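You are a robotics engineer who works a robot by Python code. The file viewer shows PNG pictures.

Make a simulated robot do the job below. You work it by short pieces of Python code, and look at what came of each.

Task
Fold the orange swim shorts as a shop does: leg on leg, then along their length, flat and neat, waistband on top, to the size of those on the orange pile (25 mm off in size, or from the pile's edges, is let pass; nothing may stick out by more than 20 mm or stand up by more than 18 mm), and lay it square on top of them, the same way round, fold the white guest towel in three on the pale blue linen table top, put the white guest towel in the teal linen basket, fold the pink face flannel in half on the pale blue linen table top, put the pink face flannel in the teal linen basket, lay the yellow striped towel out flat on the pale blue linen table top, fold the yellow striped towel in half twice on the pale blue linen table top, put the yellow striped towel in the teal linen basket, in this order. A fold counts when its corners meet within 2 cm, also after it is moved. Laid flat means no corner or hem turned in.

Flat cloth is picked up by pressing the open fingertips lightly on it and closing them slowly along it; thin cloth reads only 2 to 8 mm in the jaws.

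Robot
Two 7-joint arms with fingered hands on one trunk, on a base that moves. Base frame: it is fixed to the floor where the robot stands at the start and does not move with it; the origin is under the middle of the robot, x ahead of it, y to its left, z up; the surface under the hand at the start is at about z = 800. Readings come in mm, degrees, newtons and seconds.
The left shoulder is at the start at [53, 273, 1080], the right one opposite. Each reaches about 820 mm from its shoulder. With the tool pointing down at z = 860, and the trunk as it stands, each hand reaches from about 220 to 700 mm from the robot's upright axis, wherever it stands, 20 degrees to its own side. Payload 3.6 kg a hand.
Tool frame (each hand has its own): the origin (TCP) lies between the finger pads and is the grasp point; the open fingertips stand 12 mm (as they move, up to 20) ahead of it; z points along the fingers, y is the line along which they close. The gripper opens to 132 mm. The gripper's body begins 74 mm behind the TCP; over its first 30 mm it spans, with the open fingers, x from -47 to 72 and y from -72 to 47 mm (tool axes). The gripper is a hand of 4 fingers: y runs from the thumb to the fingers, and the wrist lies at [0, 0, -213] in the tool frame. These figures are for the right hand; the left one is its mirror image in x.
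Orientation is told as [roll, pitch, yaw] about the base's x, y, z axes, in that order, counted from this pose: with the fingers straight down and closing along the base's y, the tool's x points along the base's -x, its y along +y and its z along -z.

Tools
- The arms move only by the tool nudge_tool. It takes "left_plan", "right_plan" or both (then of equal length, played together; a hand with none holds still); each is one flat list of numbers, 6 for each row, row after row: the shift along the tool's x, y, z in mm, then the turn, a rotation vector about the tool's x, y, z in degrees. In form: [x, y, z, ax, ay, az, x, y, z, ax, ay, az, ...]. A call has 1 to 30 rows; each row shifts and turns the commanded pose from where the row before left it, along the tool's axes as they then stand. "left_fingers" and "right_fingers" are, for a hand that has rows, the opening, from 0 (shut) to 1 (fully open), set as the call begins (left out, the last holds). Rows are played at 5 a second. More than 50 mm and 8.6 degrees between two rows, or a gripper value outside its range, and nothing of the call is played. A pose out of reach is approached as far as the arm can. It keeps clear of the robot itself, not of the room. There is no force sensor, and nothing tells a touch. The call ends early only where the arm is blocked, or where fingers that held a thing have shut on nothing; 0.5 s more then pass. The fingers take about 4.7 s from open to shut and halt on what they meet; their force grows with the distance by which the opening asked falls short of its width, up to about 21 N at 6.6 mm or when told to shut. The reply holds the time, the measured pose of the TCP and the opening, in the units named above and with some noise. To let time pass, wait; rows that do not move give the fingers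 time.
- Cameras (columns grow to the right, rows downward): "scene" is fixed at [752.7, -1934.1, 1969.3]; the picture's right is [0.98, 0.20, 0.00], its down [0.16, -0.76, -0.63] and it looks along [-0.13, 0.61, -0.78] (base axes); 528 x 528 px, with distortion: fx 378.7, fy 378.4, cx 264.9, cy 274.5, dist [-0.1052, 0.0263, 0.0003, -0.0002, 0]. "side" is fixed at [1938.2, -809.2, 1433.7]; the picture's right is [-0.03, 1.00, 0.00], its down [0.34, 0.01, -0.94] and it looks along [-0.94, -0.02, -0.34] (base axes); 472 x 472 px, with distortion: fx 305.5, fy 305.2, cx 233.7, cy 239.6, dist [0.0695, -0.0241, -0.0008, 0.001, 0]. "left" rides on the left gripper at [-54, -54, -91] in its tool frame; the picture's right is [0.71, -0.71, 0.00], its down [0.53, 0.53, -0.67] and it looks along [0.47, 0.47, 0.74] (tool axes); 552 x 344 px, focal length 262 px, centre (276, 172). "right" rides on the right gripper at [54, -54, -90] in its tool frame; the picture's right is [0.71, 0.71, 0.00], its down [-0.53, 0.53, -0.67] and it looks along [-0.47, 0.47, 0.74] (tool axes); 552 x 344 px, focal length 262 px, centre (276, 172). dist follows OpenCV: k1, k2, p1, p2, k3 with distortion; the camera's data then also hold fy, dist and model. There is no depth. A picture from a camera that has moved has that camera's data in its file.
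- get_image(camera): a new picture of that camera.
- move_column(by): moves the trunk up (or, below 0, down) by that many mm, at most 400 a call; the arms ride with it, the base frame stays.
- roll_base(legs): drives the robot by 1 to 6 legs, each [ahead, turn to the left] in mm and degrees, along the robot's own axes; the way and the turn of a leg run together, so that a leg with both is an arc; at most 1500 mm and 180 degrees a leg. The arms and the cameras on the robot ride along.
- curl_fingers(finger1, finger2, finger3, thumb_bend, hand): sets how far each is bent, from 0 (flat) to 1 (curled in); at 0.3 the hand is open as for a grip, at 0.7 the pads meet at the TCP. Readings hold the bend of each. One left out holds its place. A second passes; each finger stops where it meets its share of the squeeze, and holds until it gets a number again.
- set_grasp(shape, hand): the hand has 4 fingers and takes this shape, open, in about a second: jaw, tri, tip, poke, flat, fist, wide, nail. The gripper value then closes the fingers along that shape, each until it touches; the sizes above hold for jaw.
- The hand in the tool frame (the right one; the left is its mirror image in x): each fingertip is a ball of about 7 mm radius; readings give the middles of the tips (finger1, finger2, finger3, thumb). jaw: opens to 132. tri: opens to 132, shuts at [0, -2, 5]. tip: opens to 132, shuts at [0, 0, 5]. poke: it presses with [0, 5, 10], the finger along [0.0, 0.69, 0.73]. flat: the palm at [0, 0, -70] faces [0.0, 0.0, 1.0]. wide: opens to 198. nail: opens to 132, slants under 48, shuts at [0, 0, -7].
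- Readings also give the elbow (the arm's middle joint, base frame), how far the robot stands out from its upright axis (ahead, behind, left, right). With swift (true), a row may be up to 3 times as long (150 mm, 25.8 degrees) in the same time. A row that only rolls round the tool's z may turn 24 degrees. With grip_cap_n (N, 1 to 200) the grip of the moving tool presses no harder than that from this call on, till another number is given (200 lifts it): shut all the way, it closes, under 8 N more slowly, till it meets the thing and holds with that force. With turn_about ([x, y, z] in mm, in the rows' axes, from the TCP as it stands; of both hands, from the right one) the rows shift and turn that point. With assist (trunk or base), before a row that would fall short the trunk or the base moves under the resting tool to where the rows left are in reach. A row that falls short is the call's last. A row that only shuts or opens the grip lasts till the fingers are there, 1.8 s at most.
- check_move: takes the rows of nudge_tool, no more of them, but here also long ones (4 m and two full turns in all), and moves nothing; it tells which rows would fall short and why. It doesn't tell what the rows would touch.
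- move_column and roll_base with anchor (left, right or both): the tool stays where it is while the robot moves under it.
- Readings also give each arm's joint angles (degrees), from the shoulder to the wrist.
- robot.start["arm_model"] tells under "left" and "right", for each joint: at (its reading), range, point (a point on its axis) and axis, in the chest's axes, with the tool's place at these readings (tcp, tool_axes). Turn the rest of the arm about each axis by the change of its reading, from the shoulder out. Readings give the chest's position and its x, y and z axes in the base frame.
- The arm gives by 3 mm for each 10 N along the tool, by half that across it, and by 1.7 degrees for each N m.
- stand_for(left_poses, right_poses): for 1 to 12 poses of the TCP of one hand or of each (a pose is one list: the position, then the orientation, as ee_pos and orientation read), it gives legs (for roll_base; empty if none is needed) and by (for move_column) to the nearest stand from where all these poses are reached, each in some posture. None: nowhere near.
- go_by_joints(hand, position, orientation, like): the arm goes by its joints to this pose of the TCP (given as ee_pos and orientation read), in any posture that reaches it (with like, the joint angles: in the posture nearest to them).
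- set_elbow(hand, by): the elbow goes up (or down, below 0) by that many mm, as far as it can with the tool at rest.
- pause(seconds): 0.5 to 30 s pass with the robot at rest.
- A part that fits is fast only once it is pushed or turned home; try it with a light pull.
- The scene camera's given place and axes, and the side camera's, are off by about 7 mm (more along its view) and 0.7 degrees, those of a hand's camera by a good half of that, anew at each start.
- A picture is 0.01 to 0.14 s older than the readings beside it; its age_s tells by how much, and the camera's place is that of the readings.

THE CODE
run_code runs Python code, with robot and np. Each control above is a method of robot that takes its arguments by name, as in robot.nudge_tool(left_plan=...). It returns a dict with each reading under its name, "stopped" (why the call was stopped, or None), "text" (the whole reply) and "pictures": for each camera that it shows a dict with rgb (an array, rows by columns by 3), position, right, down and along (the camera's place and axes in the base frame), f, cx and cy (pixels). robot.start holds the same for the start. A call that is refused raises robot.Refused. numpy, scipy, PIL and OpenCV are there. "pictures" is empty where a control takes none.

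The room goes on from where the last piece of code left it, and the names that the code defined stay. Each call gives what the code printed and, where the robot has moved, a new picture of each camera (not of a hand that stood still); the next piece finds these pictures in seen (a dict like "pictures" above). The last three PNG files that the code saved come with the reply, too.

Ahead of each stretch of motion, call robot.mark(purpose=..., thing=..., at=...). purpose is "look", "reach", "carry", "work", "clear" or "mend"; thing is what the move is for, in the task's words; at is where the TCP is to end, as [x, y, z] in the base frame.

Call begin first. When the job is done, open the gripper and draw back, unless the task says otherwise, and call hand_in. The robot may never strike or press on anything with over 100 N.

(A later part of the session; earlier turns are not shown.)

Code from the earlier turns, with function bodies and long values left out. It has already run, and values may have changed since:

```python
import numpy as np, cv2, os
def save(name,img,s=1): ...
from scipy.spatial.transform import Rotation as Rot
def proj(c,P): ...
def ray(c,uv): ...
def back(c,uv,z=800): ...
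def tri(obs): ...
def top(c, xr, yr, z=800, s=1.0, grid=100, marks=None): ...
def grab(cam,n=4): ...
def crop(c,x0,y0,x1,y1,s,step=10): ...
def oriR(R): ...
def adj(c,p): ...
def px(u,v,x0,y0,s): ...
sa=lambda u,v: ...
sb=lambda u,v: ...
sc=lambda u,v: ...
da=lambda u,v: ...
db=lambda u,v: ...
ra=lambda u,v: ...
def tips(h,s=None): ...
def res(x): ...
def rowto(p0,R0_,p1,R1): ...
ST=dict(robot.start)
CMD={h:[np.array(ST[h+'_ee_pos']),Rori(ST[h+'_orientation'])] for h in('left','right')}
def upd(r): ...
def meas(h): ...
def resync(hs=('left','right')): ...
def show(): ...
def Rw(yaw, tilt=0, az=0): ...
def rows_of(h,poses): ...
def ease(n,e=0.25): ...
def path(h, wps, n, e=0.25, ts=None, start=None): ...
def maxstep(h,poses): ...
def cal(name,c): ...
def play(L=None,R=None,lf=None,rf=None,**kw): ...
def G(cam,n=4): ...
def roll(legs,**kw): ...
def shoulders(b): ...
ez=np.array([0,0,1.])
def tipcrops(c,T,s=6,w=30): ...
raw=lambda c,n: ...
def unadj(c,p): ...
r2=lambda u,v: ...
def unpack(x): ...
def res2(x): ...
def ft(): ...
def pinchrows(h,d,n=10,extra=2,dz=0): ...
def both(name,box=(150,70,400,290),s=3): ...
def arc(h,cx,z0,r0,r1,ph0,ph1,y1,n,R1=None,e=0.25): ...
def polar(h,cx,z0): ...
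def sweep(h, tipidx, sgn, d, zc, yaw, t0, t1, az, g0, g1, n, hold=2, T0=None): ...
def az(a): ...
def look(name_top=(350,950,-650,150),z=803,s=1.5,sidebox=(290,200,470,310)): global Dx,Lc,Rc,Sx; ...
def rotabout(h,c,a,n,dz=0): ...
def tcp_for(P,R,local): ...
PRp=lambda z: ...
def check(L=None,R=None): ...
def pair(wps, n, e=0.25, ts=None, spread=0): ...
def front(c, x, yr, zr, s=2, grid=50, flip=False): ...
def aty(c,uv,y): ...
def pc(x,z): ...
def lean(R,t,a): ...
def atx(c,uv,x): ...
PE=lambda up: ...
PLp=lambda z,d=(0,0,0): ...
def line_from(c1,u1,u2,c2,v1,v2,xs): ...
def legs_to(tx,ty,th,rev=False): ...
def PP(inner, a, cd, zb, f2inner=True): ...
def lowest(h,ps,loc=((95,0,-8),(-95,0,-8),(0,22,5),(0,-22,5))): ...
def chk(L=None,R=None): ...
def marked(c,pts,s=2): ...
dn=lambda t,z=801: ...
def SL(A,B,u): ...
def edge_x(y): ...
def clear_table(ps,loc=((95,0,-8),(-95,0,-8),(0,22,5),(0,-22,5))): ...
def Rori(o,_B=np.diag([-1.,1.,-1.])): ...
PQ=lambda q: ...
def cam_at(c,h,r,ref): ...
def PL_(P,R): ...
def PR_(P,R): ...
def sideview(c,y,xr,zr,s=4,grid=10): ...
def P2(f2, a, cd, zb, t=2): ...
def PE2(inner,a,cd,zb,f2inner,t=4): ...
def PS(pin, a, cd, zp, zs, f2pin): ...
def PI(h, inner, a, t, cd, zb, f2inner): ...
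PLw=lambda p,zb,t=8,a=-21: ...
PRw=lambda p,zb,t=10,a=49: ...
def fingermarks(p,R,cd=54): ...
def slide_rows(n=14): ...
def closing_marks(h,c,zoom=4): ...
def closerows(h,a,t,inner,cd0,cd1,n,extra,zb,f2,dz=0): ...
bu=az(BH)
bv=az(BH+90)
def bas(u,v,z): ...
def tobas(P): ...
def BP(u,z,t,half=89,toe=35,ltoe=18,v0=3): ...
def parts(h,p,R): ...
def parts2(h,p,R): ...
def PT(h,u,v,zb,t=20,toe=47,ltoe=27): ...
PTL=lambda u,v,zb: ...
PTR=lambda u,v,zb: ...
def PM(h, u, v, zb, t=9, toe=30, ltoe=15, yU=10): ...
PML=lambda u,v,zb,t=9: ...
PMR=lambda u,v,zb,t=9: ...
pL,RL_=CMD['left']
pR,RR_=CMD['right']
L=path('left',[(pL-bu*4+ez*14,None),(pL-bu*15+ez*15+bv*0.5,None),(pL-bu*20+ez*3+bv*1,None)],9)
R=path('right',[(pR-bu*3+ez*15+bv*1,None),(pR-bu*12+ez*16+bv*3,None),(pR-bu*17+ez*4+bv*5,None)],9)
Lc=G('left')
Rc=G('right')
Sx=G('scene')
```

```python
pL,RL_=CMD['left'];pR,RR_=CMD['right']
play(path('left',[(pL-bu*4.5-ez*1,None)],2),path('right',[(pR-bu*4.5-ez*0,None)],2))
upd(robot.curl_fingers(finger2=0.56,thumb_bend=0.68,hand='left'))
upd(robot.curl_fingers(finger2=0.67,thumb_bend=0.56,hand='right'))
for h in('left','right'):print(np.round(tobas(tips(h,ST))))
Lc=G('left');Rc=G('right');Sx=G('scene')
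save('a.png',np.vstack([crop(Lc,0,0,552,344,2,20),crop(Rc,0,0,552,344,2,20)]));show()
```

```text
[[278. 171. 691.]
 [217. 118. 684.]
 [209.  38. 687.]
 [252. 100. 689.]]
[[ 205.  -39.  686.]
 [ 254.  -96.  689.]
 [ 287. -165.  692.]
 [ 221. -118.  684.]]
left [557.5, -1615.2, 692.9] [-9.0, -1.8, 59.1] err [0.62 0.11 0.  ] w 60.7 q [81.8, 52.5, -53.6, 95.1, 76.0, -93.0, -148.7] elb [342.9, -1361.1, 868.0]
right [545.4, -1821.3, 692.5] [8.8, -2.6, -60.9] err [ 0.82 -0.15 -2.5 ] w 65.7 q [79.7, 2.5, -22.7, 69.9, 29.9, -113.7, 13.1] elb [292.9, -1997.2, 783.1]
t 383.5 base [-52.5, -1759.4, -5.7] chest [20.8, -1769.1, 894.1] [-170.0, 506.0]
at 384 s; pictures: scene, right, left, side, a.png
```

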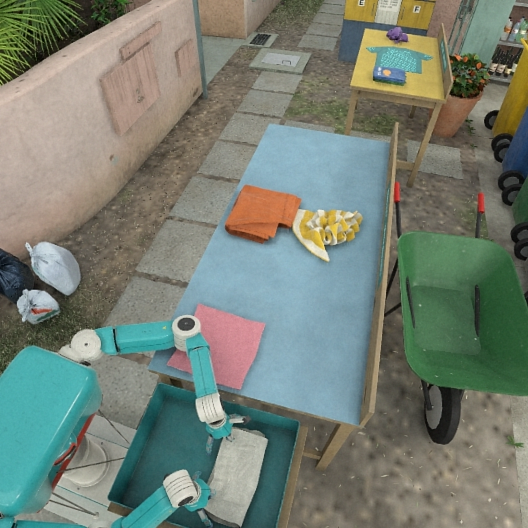

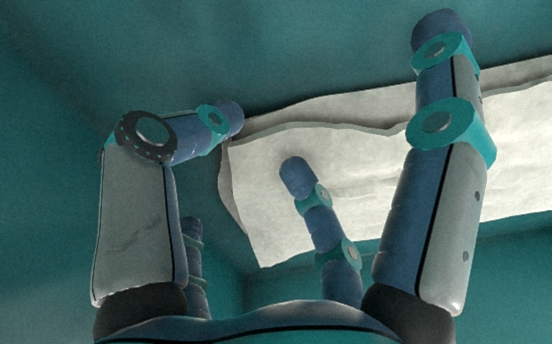

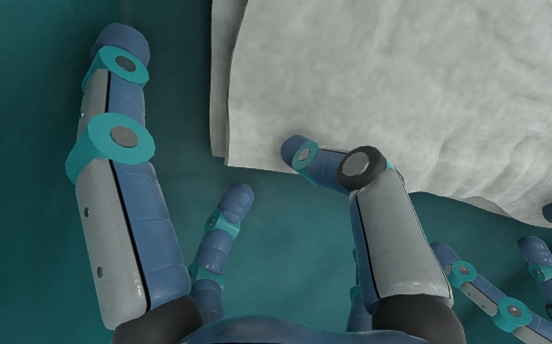

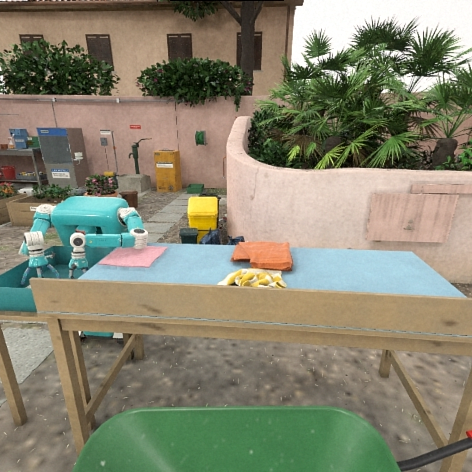

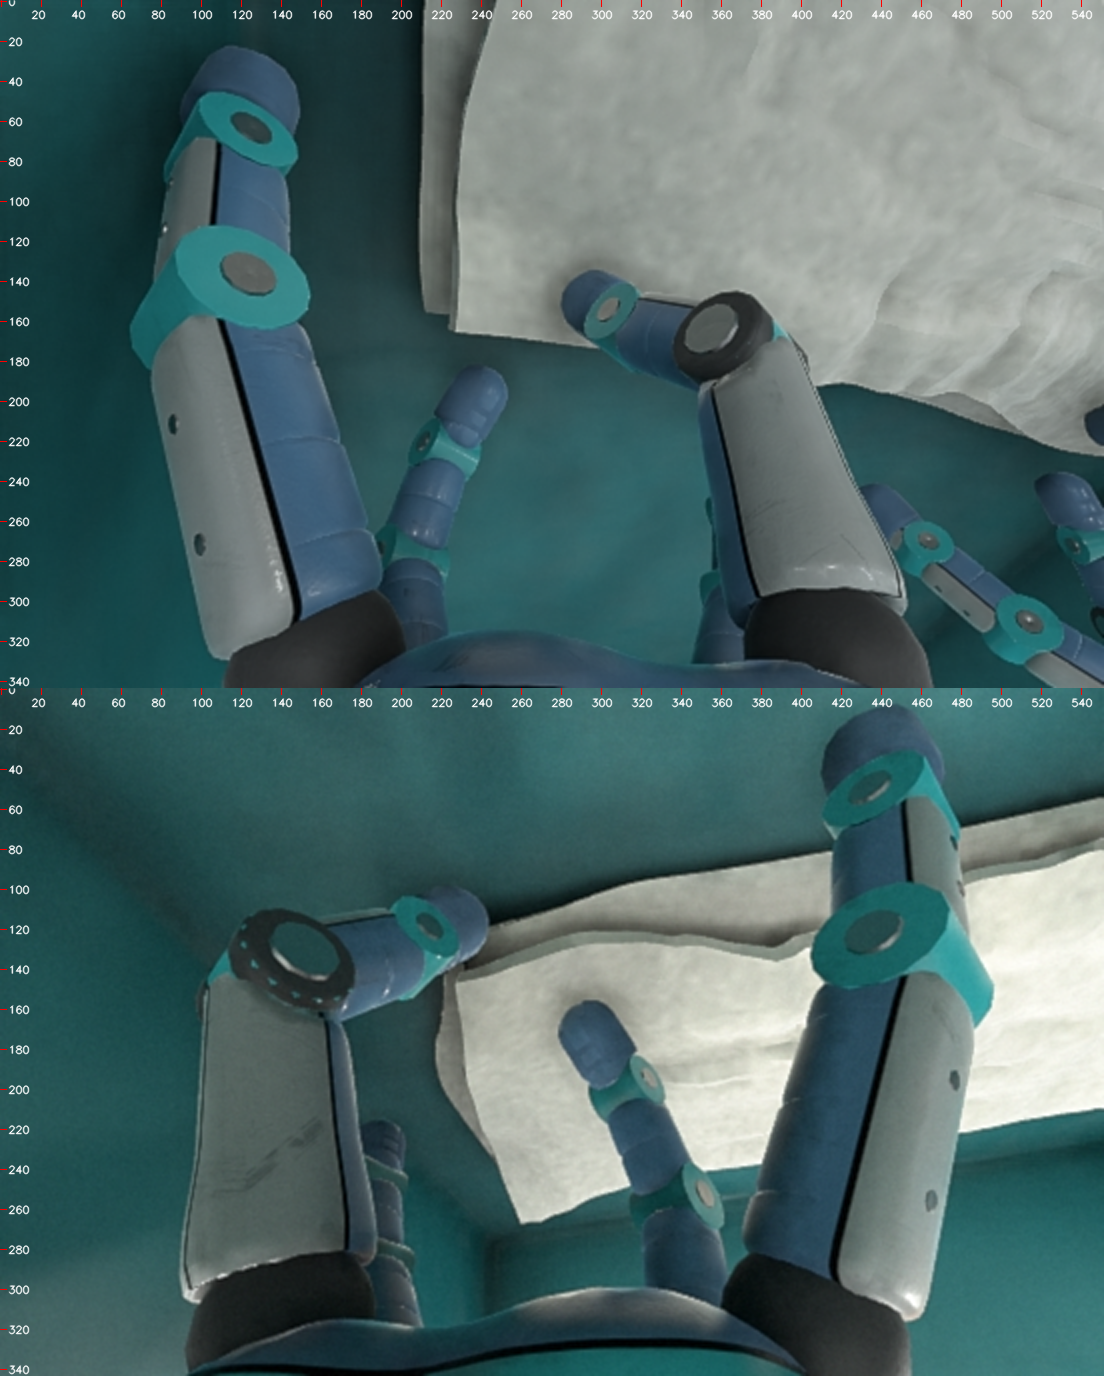

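```python
robot.mark(purpose='clear',thing='white guest towel',at=[545,-1821,805])
Lc6=Lc;Rc6=Rc
r=upd(robot.move_column(by=112));resync();show()
Lc=G('left');Rc=G('right');Sx=G('scene',6)
save('a.png',np.vstack([crop(Lc,0,0,552,344,2,20),crop(Rc,0,0,552,344,2,20)]))
save('b.png',crop(Sx,180,410,290,528,9,10))
```

```text
left [556.8, -1615.4, 803.6] [-8.8, -2.0, 59.1] err [0. 0. 0.] w 60.7 q [73.9, 46.0, -49.5, 88.8, 71.5, -95.7, -153.4] elb [323.0, -1376.1, 967.0]
right [545.2, -1821.8, 803.2] [8.4, -2.7, -60.8] err [0. 0. 0.] w 65.8 q [75.5, -1.7, -19.1, 61.7, 25.3, -110.5, 7.9] elb [269.0, -1981.0, 909.0]
t 385.5 base [-52.5, -1759.4, -5.7] chest [0.6, -1767.4, 1007.3] [-282.0, 394.0]
at 385 s; pictures: scene, right, left, side, a.png, b.png
```

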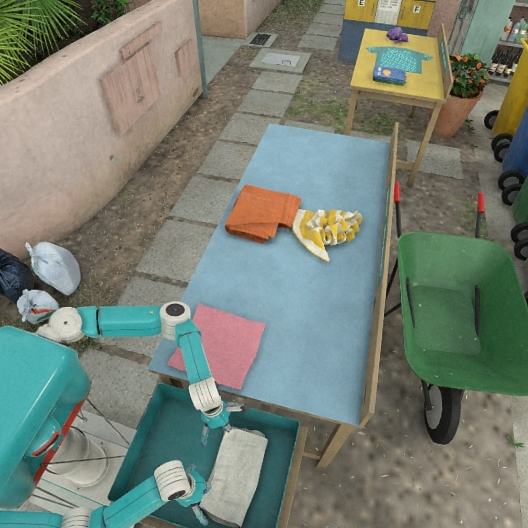

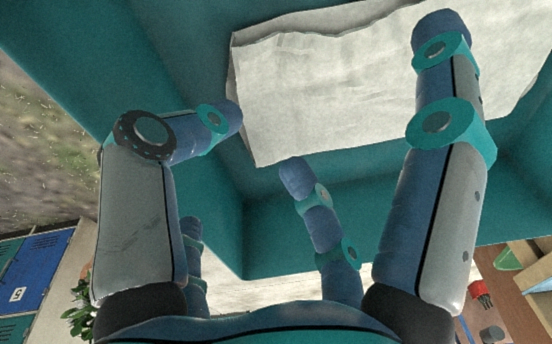

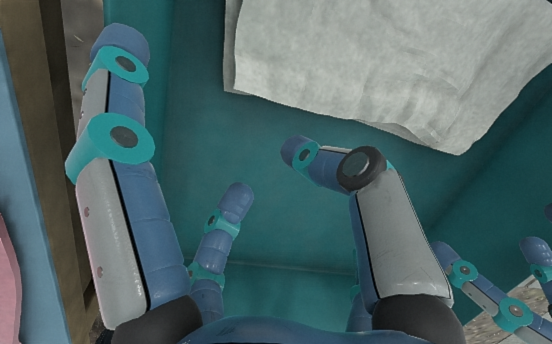

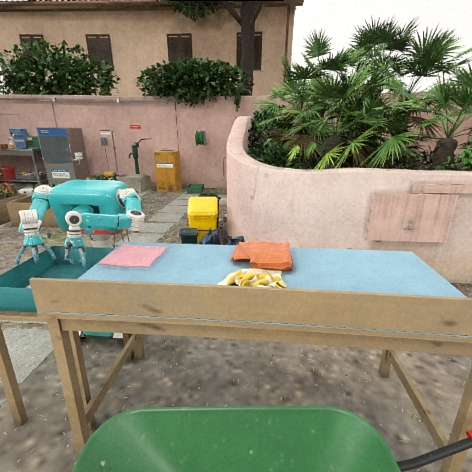

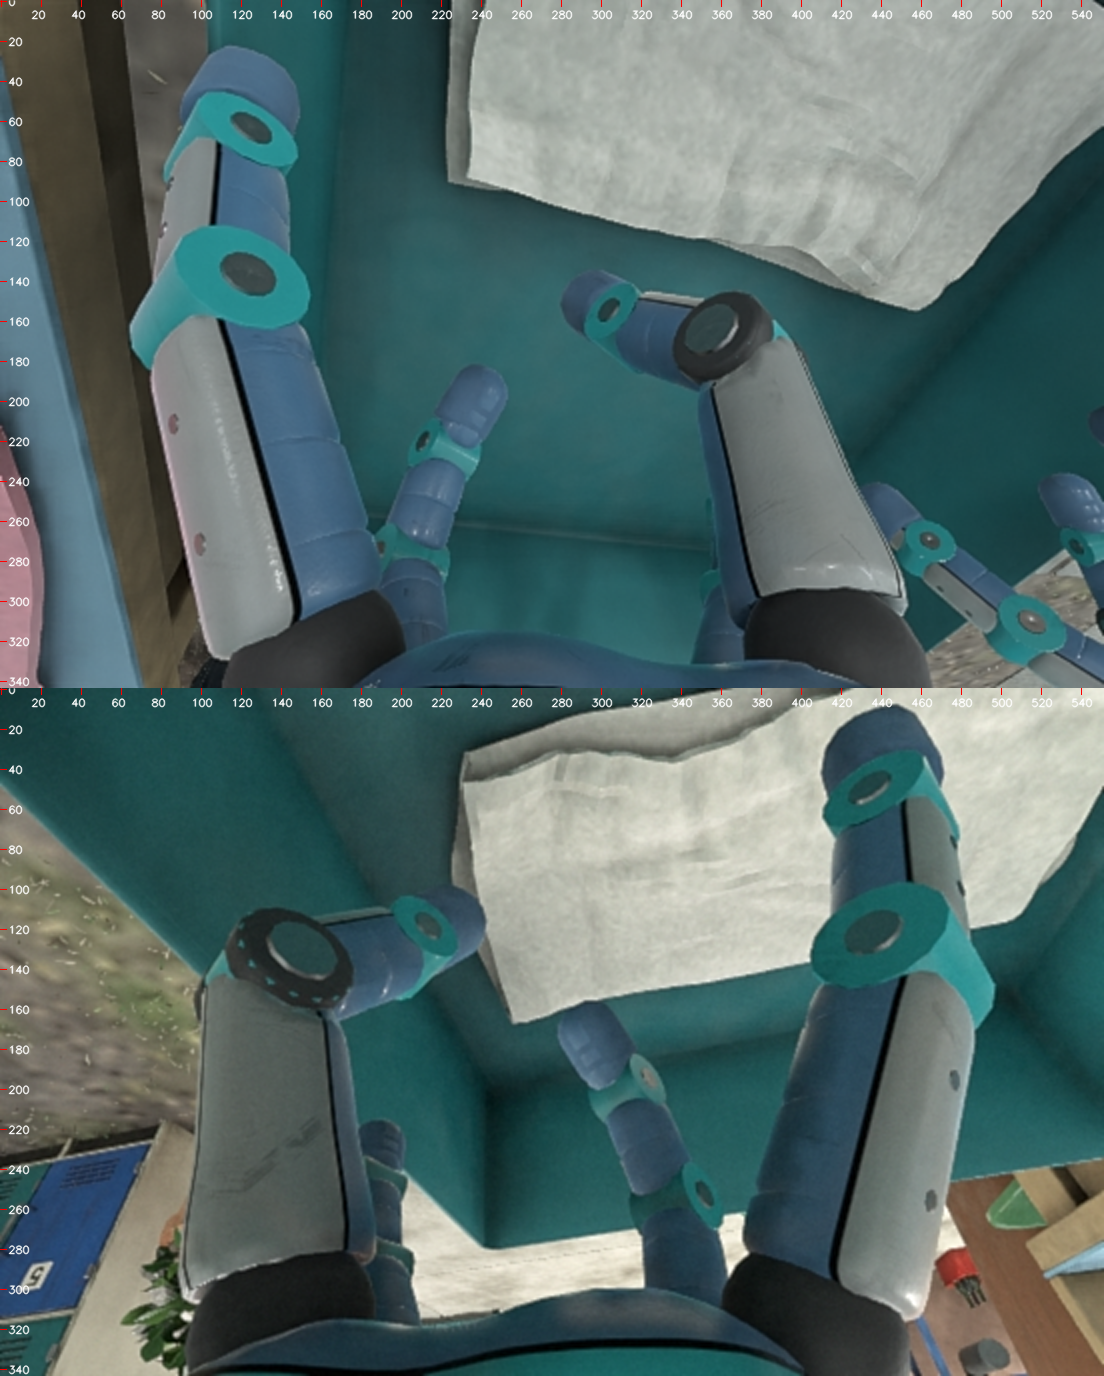

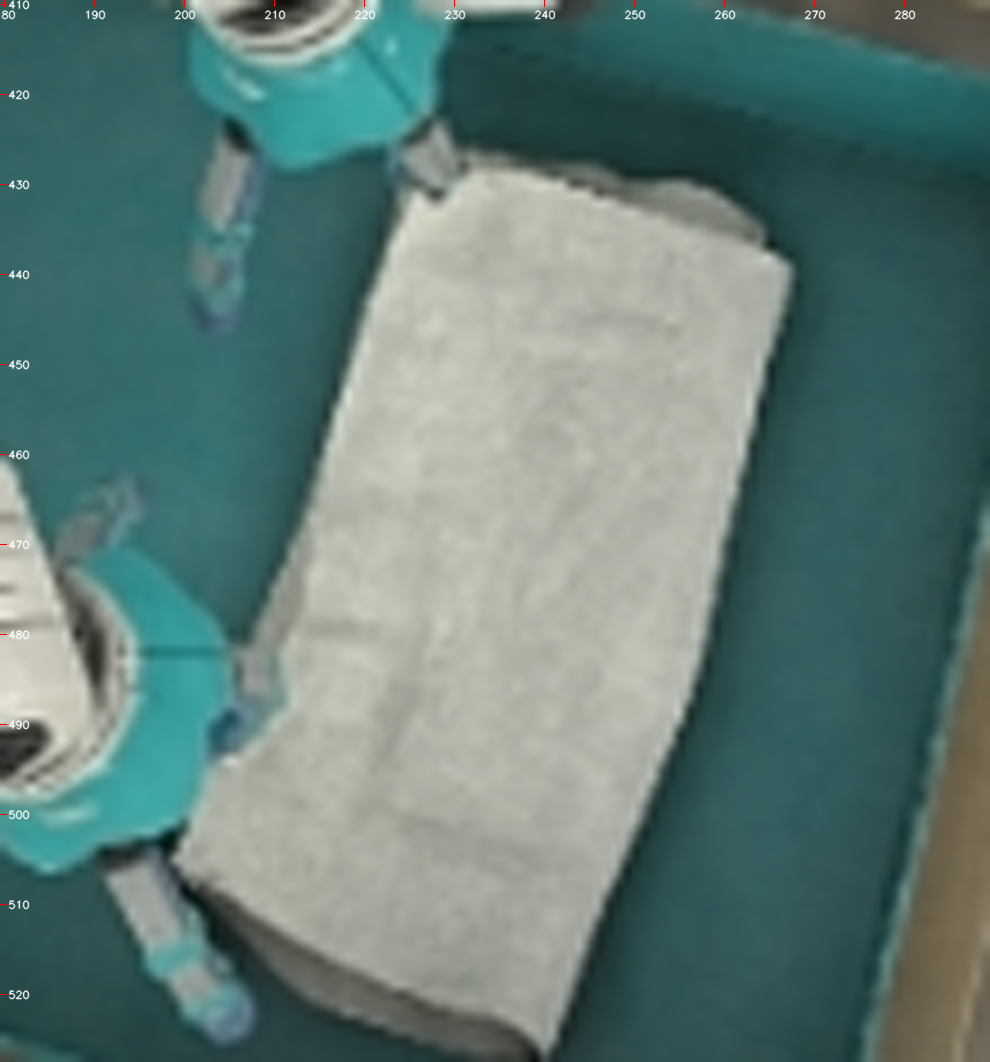

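```python
S0=cal('scene',dict(robot.start['pictures']['scene']))
save('a.png',np.hstack([top(Sx,(280,680),(-1560,-1160),z=800,s=2.2,grid=50),top(S0,(280,680),(-1560,-1160),z=800,s=2.2,grid=50)]))
def rel(P,R,fr,to):
    # pose given for stand 'fr' -> the same pose relative to the robot at stand 'to'
    Q=Rot.from_euler('z',to[2]-fr[2],degrees=True).as_matrix()
    return (np.array([to[0],to[1],0])+Q@(P-np.array([fr[0],fr[1],0])),Q@R)
FH=-6.3;fu=az(FH);fv=az(FH+90)
cFL=np.array([623,-1242,0.]);cFR=np.array([595,-1501,0.])
gL=cFL-fu*29-fv*16;gR=cFR-fu*29+fv*16
aL=PE2(gL,180+FH,41,850,True);aR=PE2(gR,180+FH,41,850,False)
print(aL[0],aR[0])
print(robot.stand_for(left_poses=[[float(v) for v in aL[0]-ez*50]+[0,0,FH+90]],right_poses=[[float(v) for v in aR[0]-ez*50]+[0,0,FH-90]]))
```

```text
[  612.8  -1256.97   862.  ] [  588.31 -1484.16   862.  ]
{'stopped': None, 'text': 'legs: [[0.0, 77.5], [691.5, 0.0], [0.0, -92.5]]\nby: 0.0', 'legs': [[0.0, 77.5], [691.5, 0.0], [0.0, -92.5]], 'by': 0.0, 'pictures': {}}
at 385 s; pictures: scene, side, a.png
```

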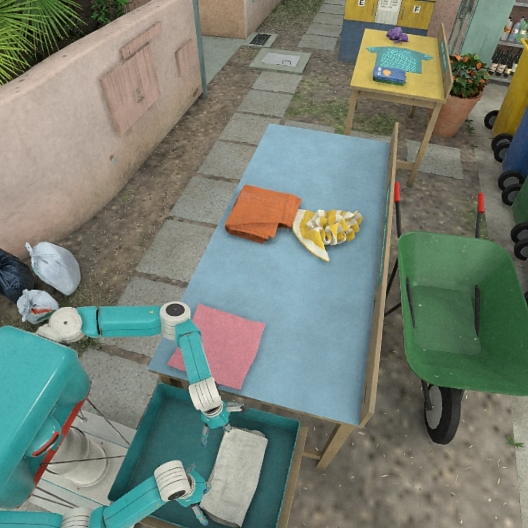

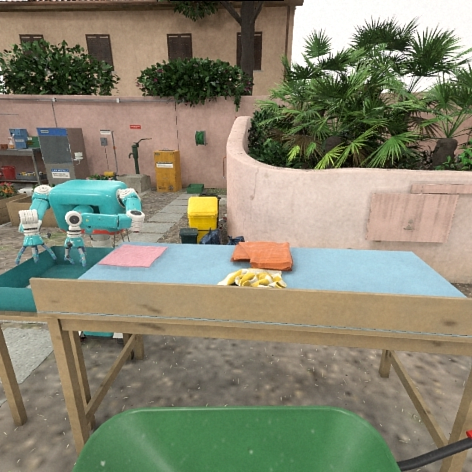

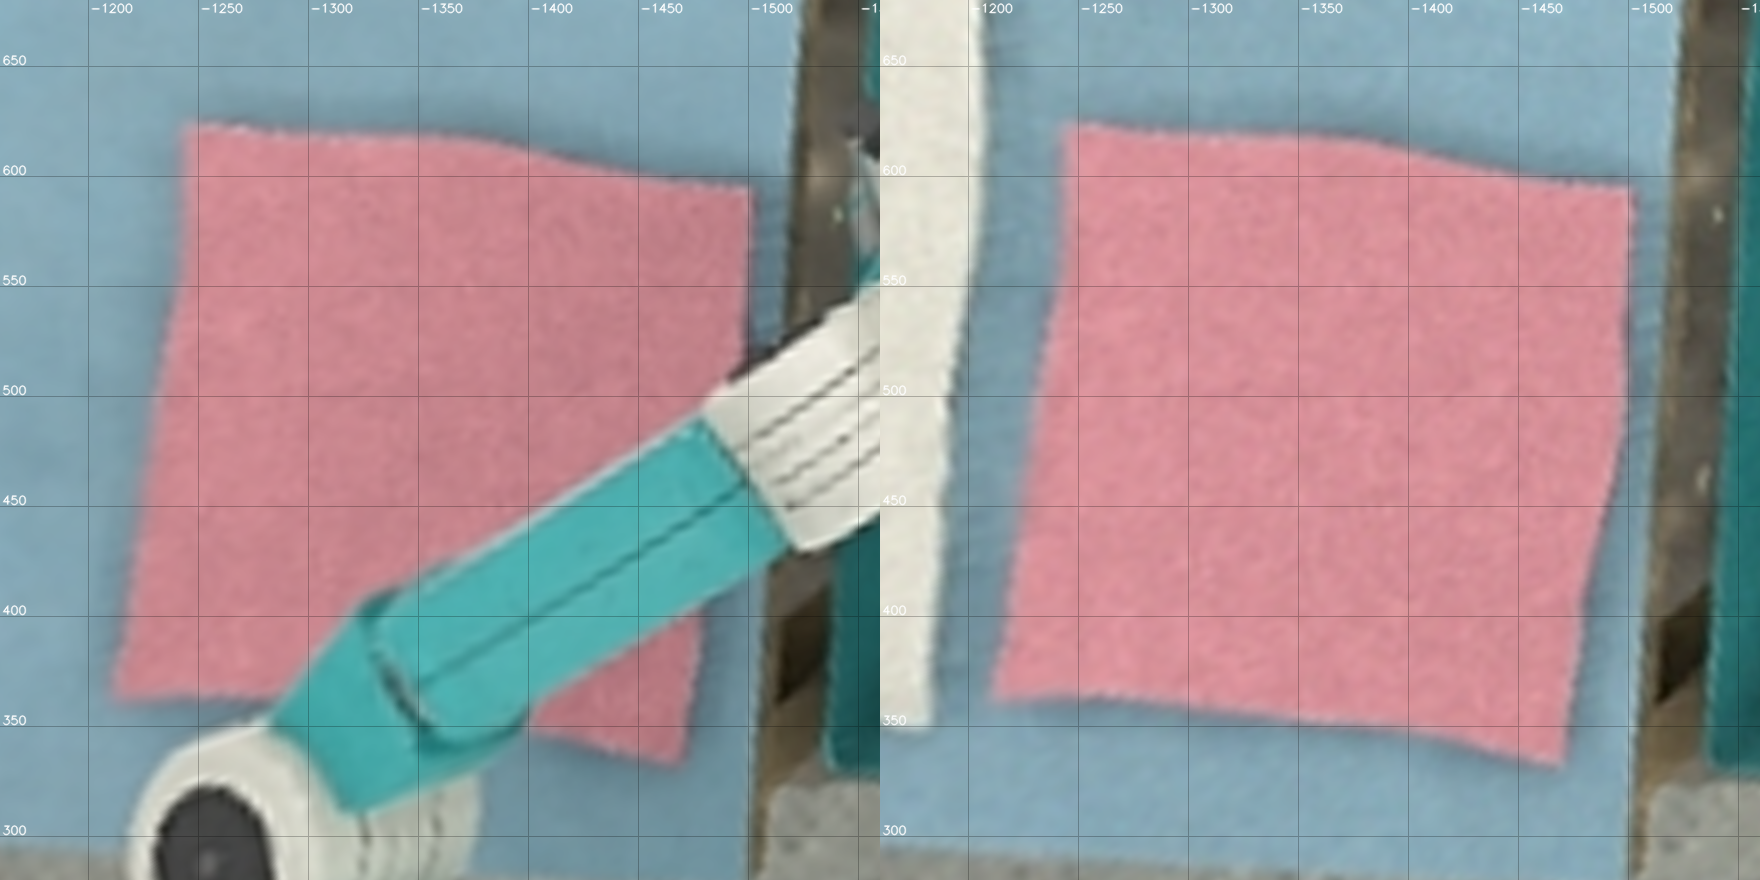

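```python
cur=tuple(ST['robot x, y, heading'])
def testrel(Lp,Rp,stand):
    L=[rel(p,R,stand,cur) for p,R in Lp];R_=[rel(p,R,stand,cur) for p,R in Rp]
    t=robot.check_move(left_plan=rows_of('left',L),right_plan=rows_of('right',R_))['text'].split('\n');print(stand,[x[:230] for x in t if 'fingertips' not in x])
nL=np.array([362,-1212,0.])+fu*10-fv*16;nR=np.array([333,-1470,0.])+fu*10+fv*16
Lp=[(aL[0]+ez*10,aL[1]),(aL[0]-ez*51,aL[1]),((aL[0]+nL)/2*[1,1,0]+ez*910,Rw(FH+90)),(nL+ez*825,lean(Rw(FH+90),15,FH))]
Rp=[(aR[0]+ez*10,aR[1]),(aR[0]-ez*51,aR[1]),((aR[0]+nR)/2*[1,1,0]+ez*910,Rw(FH-90)),(nR+ez*825,lean(Rw(FH-90),15,FH))]
for stand in((-12,-1495,4.5),(-25,-1495,4.5),(0,-1495,4.5),(-12,-1450,2),(-12,-1400,-1),(10,-1360,-4)):testrel(Lp,Rp,stand)
```

```text
(-12, -1495, 4.5) ['every row is in reach']
(-25, -1495, 4.5) ['left hand would fall short: row 1, 2 (row 1: joint 7 at its end (1 is at the shoulder); short by 12.0 mm and 2.0 degrees; another posture of the arm reaches the last pose; with assist the robot looks for a place from which the row', 'right hand would fall short: row 1, 2 (row 1: the arm is stretched; short by 13.0 mm and 8.0 degrees; another posture of the arm reaches the last pose; with assist the robot looks for a place from which the rows are in reach)']
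(0, -1495, 4.5) ['every row is in reach']
(-12, -1450, 2) ['every row is in reach']
(-12, -1400, -1) ['every row is in reach']
(10, -1360, -4) ['every row is in reach']
at 385 s; pictures: scene, side
```

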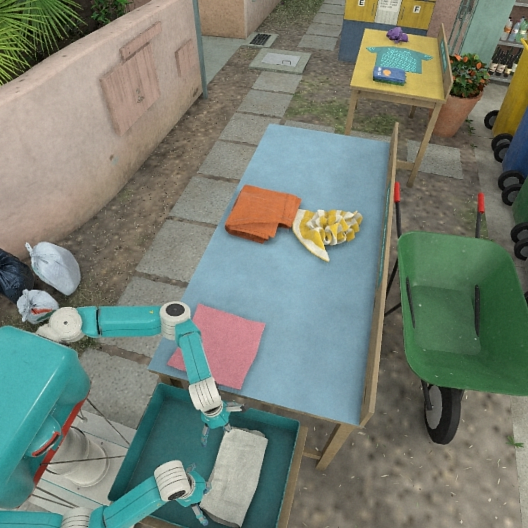

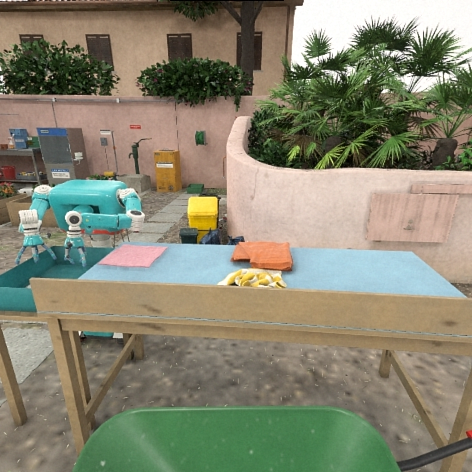

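```python
STAND=(-3,-1495,4.5)
a=rel(aL[0]+ez*8-fu*10,aL[1],STAND,cur);b=rel(aR[0]+ez*8-fu*10,aR[1],STAND,cur)
pL,RL_=CMD['left'];pR,RR_=CMD['right']
L=path('left',[(pL+ez*45+(a[0]-pL)*[.15,.15,0],SL(RL_,a[1],0.25)),a],10);R=path('right',[(pR+ez*45+(b[0]-pR)*[.15,.15,0],SL(RR_,b[1],0.25)),b],10)
print(a[0],b[0])
if check(L,R):
    robot.mark(purpose='reach',thing='pink face flannel',at=[float(v) for v in aR[0]])
    play(L,R,lf=27/132,rf=27/132);show()
    roll([[-90,-62],[-205,0],[0,72]]);show()
```

```text
[  586.13 -1631.34   870.  ] [  521.79 -1850.61   870.  ]
left n 10 max step 14.1 2.8
right n 10 max step 20.9 5.5
every row is in reach
left [587.2, -1630.6, 871.2] [4.1, 0.1, 73.7] err [1.07 0.74 1.2 ] w 27.3 q [89.4, 34.7, -50.2, 57.8, 77.8, -109.3, -151.8] elb [347.9, -1457.9, 1023.1]
right [523.3, -1850.0, 869.8] [-3.9, 0.6, -106.7] err [ 1.51  0.61 -0.2 ] w 26.7 q [88.3, 10.3, -31.8, 55.5, 57.4, -116.6, 61.5] elb [294.1, -2019.0, 985.9]
t 388.0 base [-52.5, -1759.4, -5.7] chest [0.5, -1767.4, 1006.8] [-282.0, 394.0]
left [402.7, -1333.6, 871.2] [4.0, -0.1, 84.0] err [0. 0. 0.] w 27.3 q [92.0, 28.6, -52.4, 41.5, 75.4, -106.1, -161.1] elb [147.1, -1243.1, 1027.0]
right [378.7, -1561.7, 870.5] [-4.0, 0.1, -96.5] err [0. 0. 0.] w 26.7 q [90.8, 3.2, -20.4, 38.8, 41.7, -114.4, 49.5] elb [174.0, -1734.1, 992.9]
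t 396.2 base [-207.0, -1576.5, 4.7] chest [-179.7, -1576.3, 1010.2] [-282.0, 394.0]
at 396 s; pictures: scene, right, left, side
```

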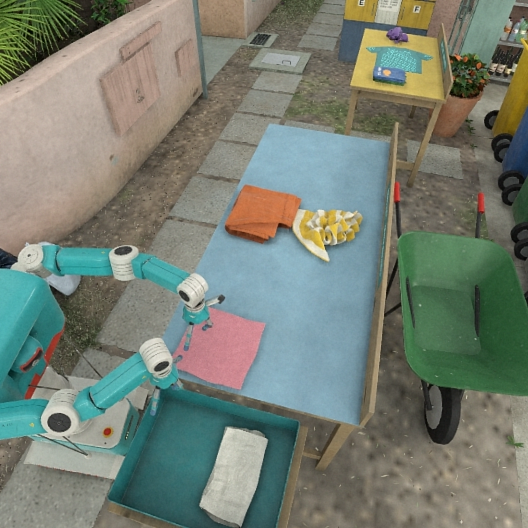

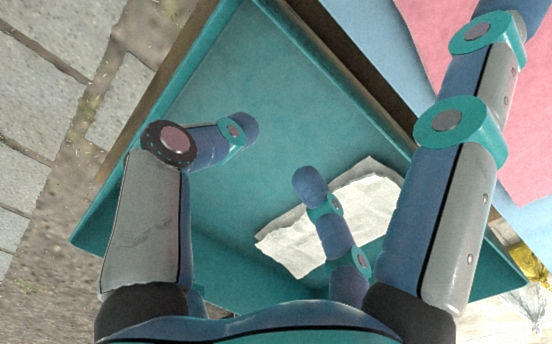

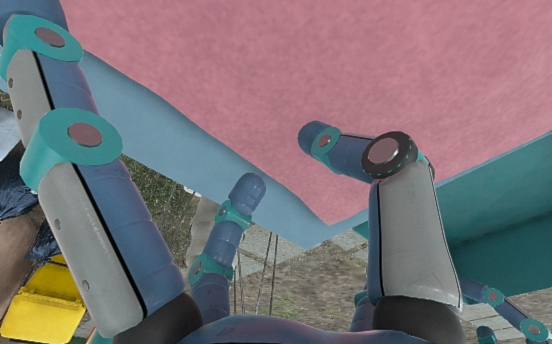

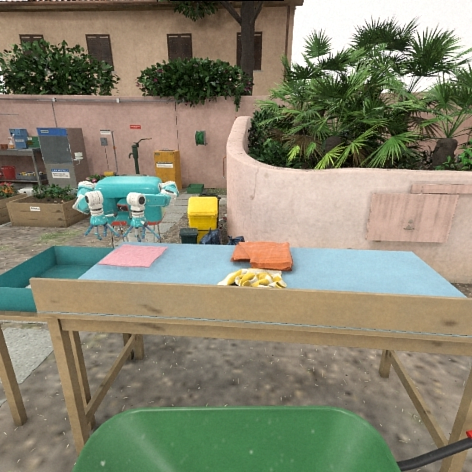

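```python
bx,by,bh=ST['robot x, y, heading'];tx,ty,th=-20,-1485,4.0
ch=np.degrees(np.arctan2(ty-by,tx-bx));c=np.hypot(tx-bx,ty-by);turn=2*(th-ch);h0=th-turn
s=c*np.radians(abs(turn))/2/np.sin(np.radians(abs(turn))/2);print(ch,c,h0,turn,s)
roll([[0,float(h0-bh)],[float(s),float(turn)]]);show()
Lc=G('left');Rc=G('right');Sx=G('scene')
save('a.png',np.vstack([crop(Lc,0,0,552,344,2,20),crop(Rc,0,0,552,344,2,20)]))
```

```text
26.072725768945652 208.18561429647343 48.145451537891304 -44.145451537891304 213.42570579896653
left [592.7, -1227.7, 871.0] [4.3, -0.2, 84.5] err [0. 0. 0.] w 27.3 q [89.0, 34.7, -49.6, 57.9, 77.2, -109.7, -151.4] elb [327.9, -1102.1, 1021.8]
right [569.9, -1457.1, 868.3] [-4.4, 0.0, -97.1] err [0. 0. 0.] w 26.7 q [88.3, 9.2, -30.4, 54.0, 55.5, -117.4, 61.0] elb [372.1, -1658.9, 985.0]
t 401.3 base [-13.8, -1473.6, 4.6] chest [40.4, -1468.2, 1007.4] [-282.0, 393.0]
at 401 s; pictures: scene, right, left, side, a.png
```

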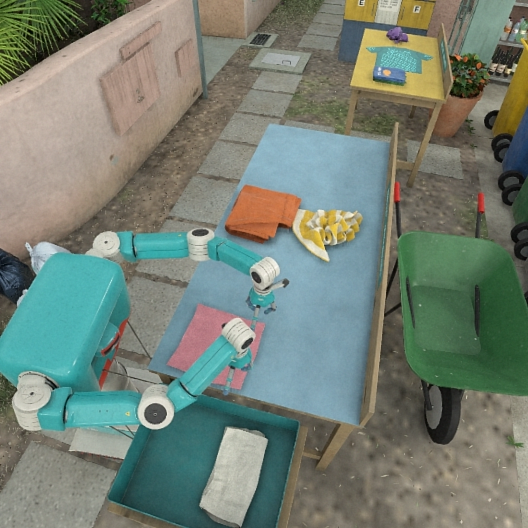

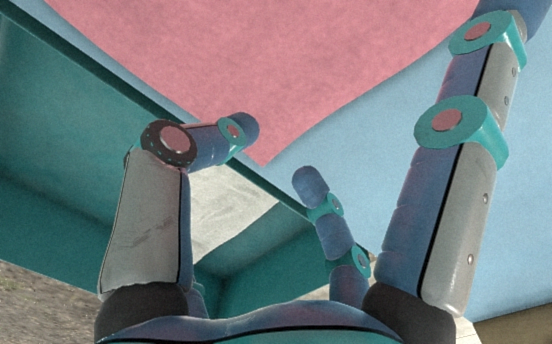

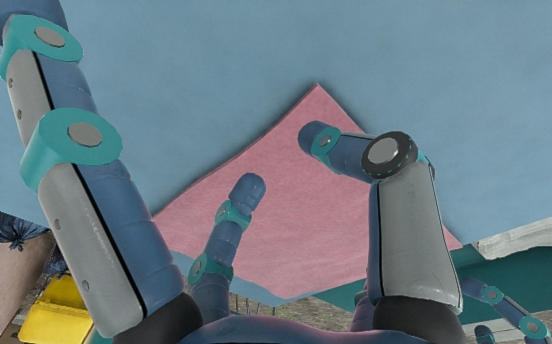

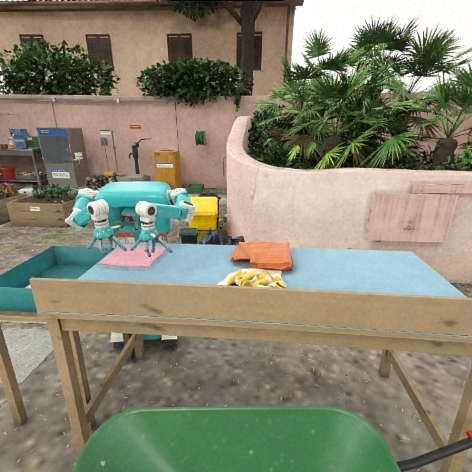

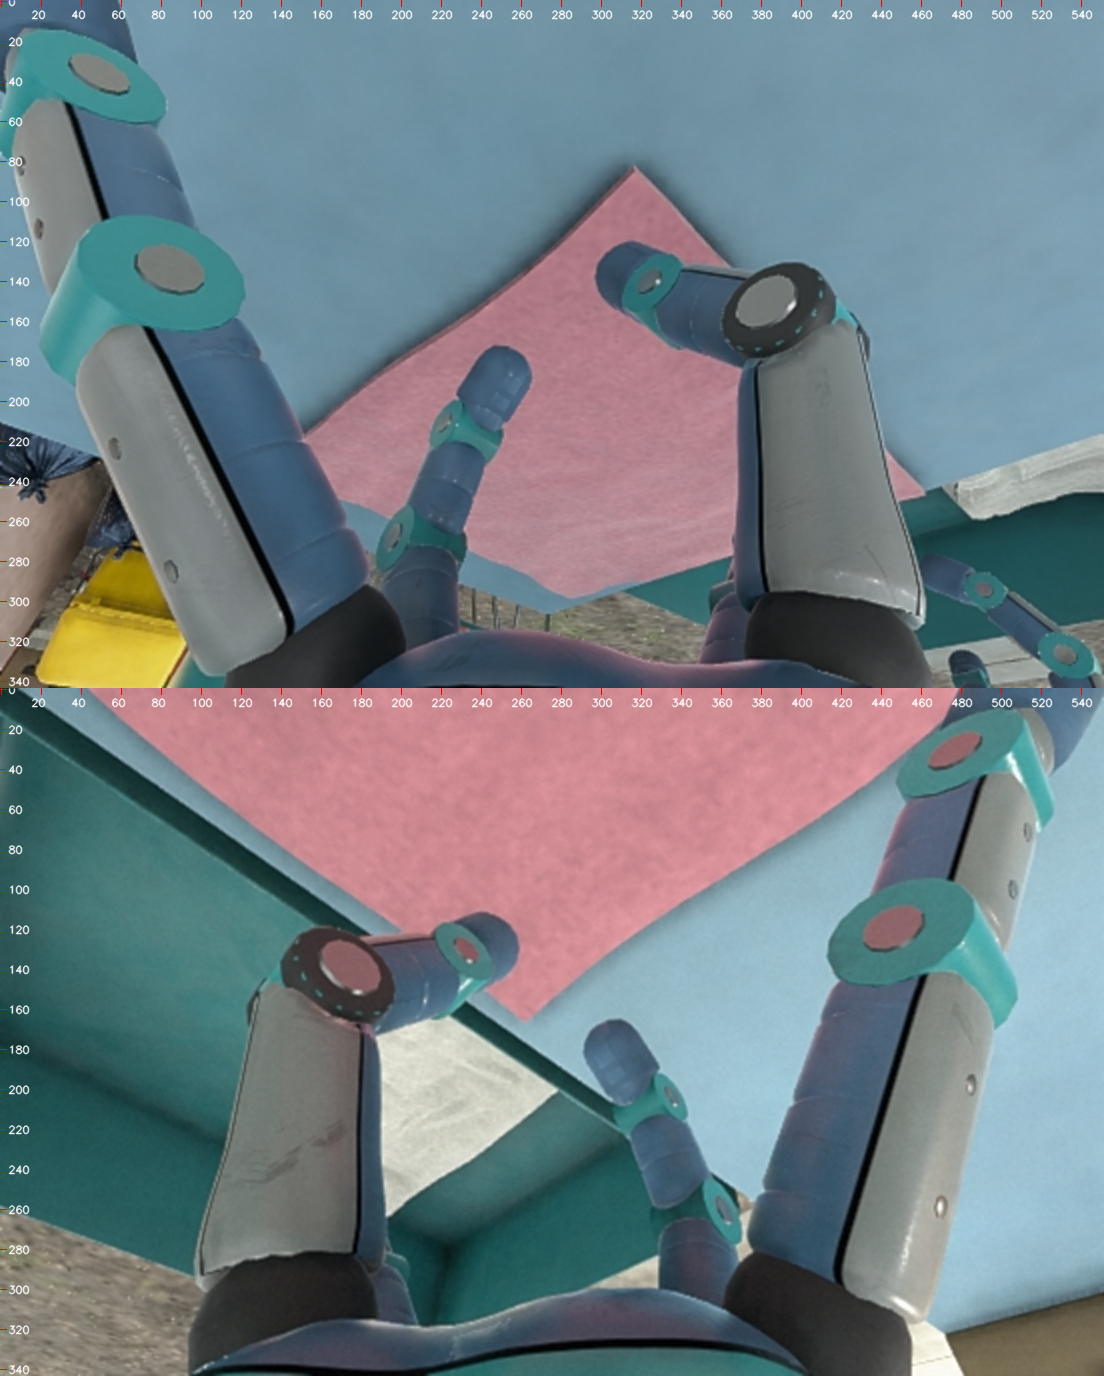

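```python
cFL=back(Lc,[(317,84)],800.5);cFR=back(Rc,[(262,166)],800.5);print(cFL,cFR)
print('L far hem',np.round(back(Lc,[(340,108),(363,131)],800.5)),'L side',np.round(back(Lc,[(285,115),(250,143)],800.5)))
print('R far hem',np.round(back(Rc,[(300,135),(350,101)],800.5)),'R side',np.round(back(Rc,[(241,150),(198,121)],800.5)))
print('near right by left cam',back(Lc,[(285,298)],800.5))
gL=cFL-fu*28-fv*16;gR=cFR-fu*28+fv*16
aL=PE2(gL,180+FH,41,798.5,True);aR=PE2(gR,180+FH,41,798.5,False)
print(np.round(fingermarks(*aL,41)),np.round(fingermarks(*aR,41)))
L=path('left',[(aL[0]+ez*22,aL[1]),aL],9);R=path('right',[(aR[0]+ez*22,aR[1]),aR],9)
check(L,R)
```

```text
[  612.24 -1238.46   800.5 ] [  591.56 -1510.13   800.5 ]
L far hem [[  610. -1262.   800.]
 [  609. -1288.   800.]] L side [[  582. -1238.   800.]
 [  546. -1234.   800.]]
R far hem [[  596. -1470.   800.]
 [  604. -1431.   800.]] R side [[  571. -1508.   800.]
 [  534. -1507.   800.]]
near right by left cam [  325.5  -1458.93   800.5 ]
[[  582. -1251.   807.]
 [  623. -1256.   804.]
 [  593. -1348.   818.]
 [  614. -1159.   818.]] [[  606. -1496.   804.]
 [  565. -1491.   807.]
 [  597. -1399.   818.]
 [  576. -1588.   818.]]
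left n 9 max step 9.8 0.2
right n 9 max step 11.2 0.2
every row is in reach
at 401 s; pictures: scene, side
```

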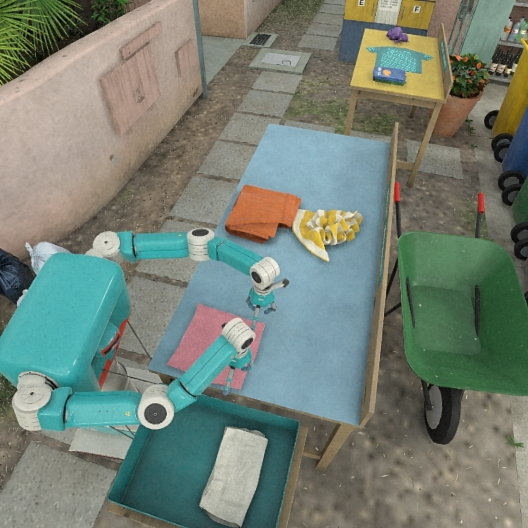

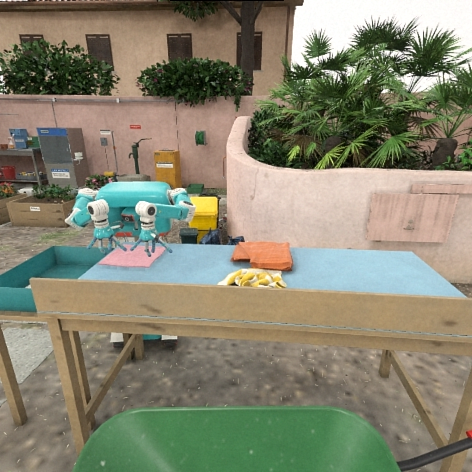

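```python
L=path('left',[(aL[0]+ez*22,aL[1])],6);R=path('right',[(aR[0]+ez*22+np.array([-2,3,0]),aR[1])],6)
robot.mark(purpose='reach',thing='pink face flannel',at=[float(v) for v in aR[0]])
play(L,R);show()
Lc1=Lc;Rc1=Rc
Lc=G('left');Rc=G('right')
save('a.png',np.vstack([crop(Lc,0,0,552,344,2,20),crop(Rc,0,0,552,344,2,20)]))
```

```text
left [602.0, -1253.7, 833.1] [3.9, 0.0, 83.8] err [-1.03 -0.16  0.6 ] w 27.3 q [87.4, 30.1, -51.2, 54.5, 74.8, -105.3, -151.9] elb [333.0, -1123.1, 1004.9]
right [583.0, -1490.1, 833.3] [-4.0, 0.3, -96.5] err [-0.86  0.3   0.8 ] w 26.7 q [81.4, 11.0, -27.1, 58.2, 49.6, -117.3, 56.2] elb [372.3, -1681.0, 951.1]
t 403.8 base [-13.8, -1473.6, 4.6] chest [40.6, -1468.1, 1007.4] [-282.0, 393.0]
at 404 s; pictures: scene, right, left, side, a.png
```

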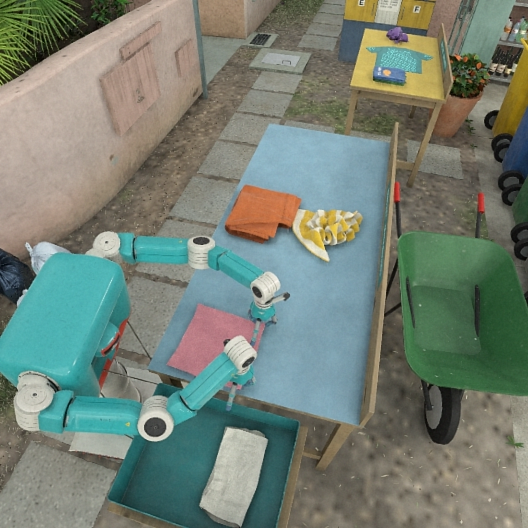

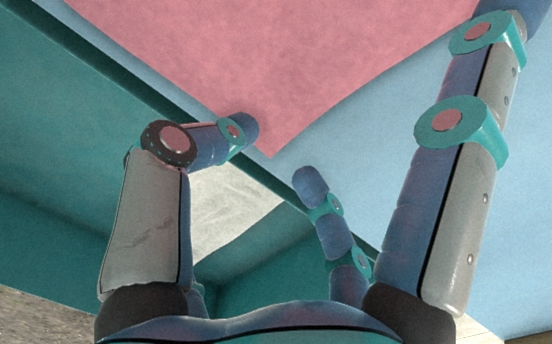

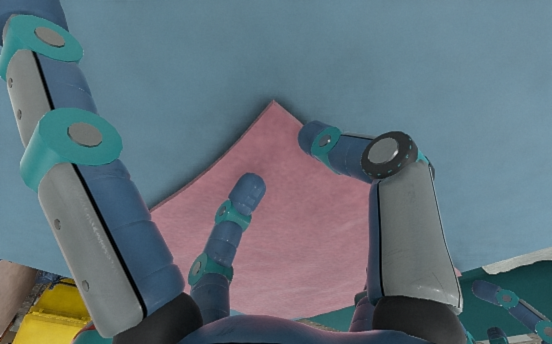

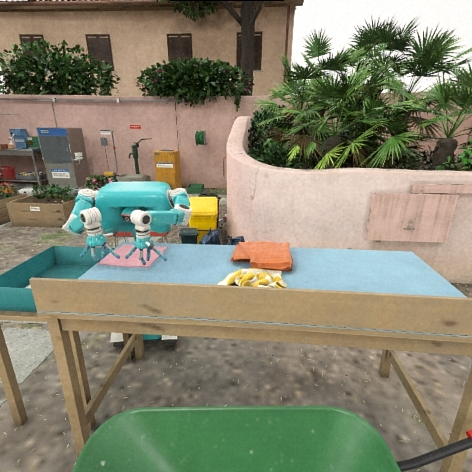

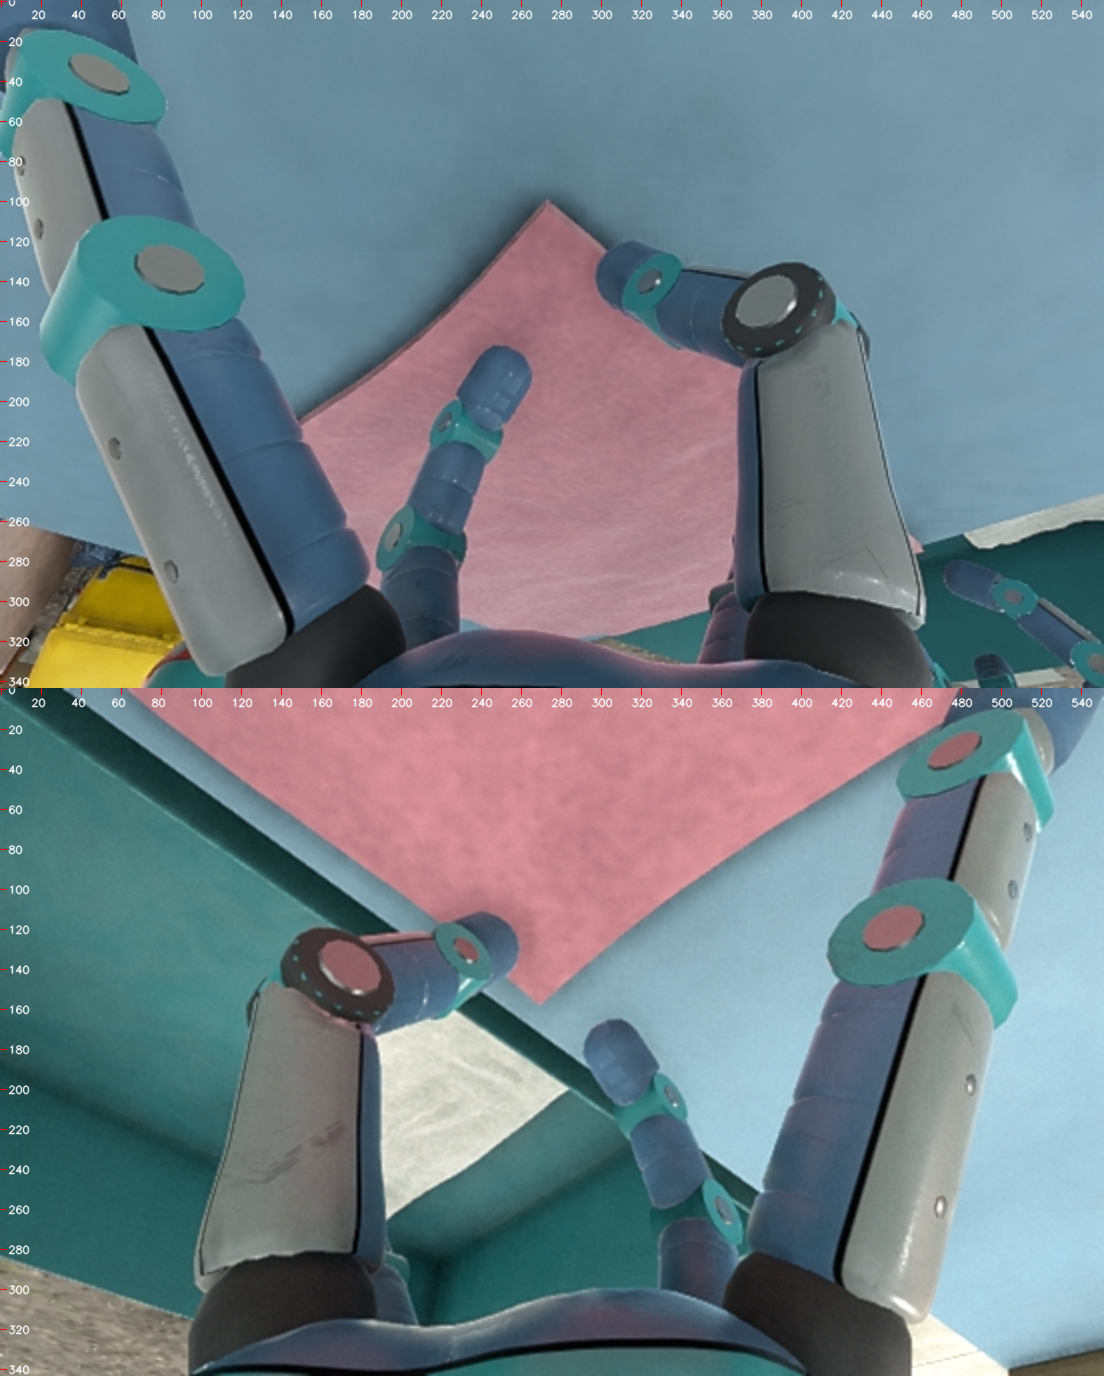

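```python
print(tri([(Lc1,(317,84)),(Lc,(274,100.5))]),tri([(Rc1,(262,166)),(Rc,(269.5,158))]))
for z in(800.5,804):print(z,back(Lc,[(274,100.5)],z),back(Rc,[(269.5,158)],z))
```

```text
(array([  609.57, -1241.96,   792.16]), [0.2, 0.2]) (array([  593.68, -1514.04,   794.85]), [0.0, 0.0])
800.5 [  613.41 -1239.52   800.5 ] [  591.5  -1510.53   800.5 ]
804 [  615.07 -1238.43   804.  ] [  590.14 -1508.35   804.  ]
at 404 s; pictures: none, as the robot has not moved
```

```python
cFL=np.array([612.5,-1240,0.]);cFR=np.array([592,-1511,0.])
gL=cFL-fu*28-fv*16+[1,0,0];gR=cFR-fu*27+fv*17+[1,0,0]
aL=PE2(gL,180+FH,41,796.8,True);aR=PE2(gR,180+FH,41,796.8,False)
play(path('left',[aL],5),path('right',[aR],5));show()
for h in('left','right'):print(np.round(tips(h,ST),1),ST[h+'_fingertips'])
Lc=G('left');Rc=G('right')
save('a.png',np.hstack([crop(Lc,170,80,370,240,4,10),crop(Rc,170,70,370,230,4,10)]))
```

```text
left [603.9, -1255.1, 811.7] [3.9, -0.2, 84.0] err [-0.39 -0.02  2.9 ] w 27.8 q [85.9, 28.8, -52.0, 53.2, 73.6, -103.2, -152.4] elb [333.1, -1126.9, 995.1]
right [586.8, -1492.7, 811.3] [-3.7, 0.1, -96.2] err [-1.6   0.69  2.5 ] w 26.9 q [78.5, 8.5, -23.3, 57.1, 42.6, -116.7, 52.4] elb [365.1, -1675.0, 934.8]
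t 405.1 base [-13.8, -1473.6, 4.6] chest [39.8, -1468.1, 1008.2] [-282.0, 393.0]
[[  614.6 -1159.6   820.9]
 [  584.  -1253.8   808. ]
 [  594.4 -1350.4   819.1]
 [  623.1 -1257.    806.1]] [[-96.1, -0.1, -8.9], [0.8, 19.6, 5.0], [95.7, 0.0, -7.8], [-0.1, -19.6, 4.3]]
[[  597.  -1401.4   816.9]
 [  606.5 -1494.6   805.3]
 [  576.7 -1585.6   818.2]
 [  565.1 -1490.6   806.6]] [[91.9, -0.1, -5.4], [0.2, 20.1, 4.7], [-93.4, -0.5, -7.0], [-0.3, -21.4, 6.1]]
at 405 s; pictures: scene, right, left, side, a.png
```

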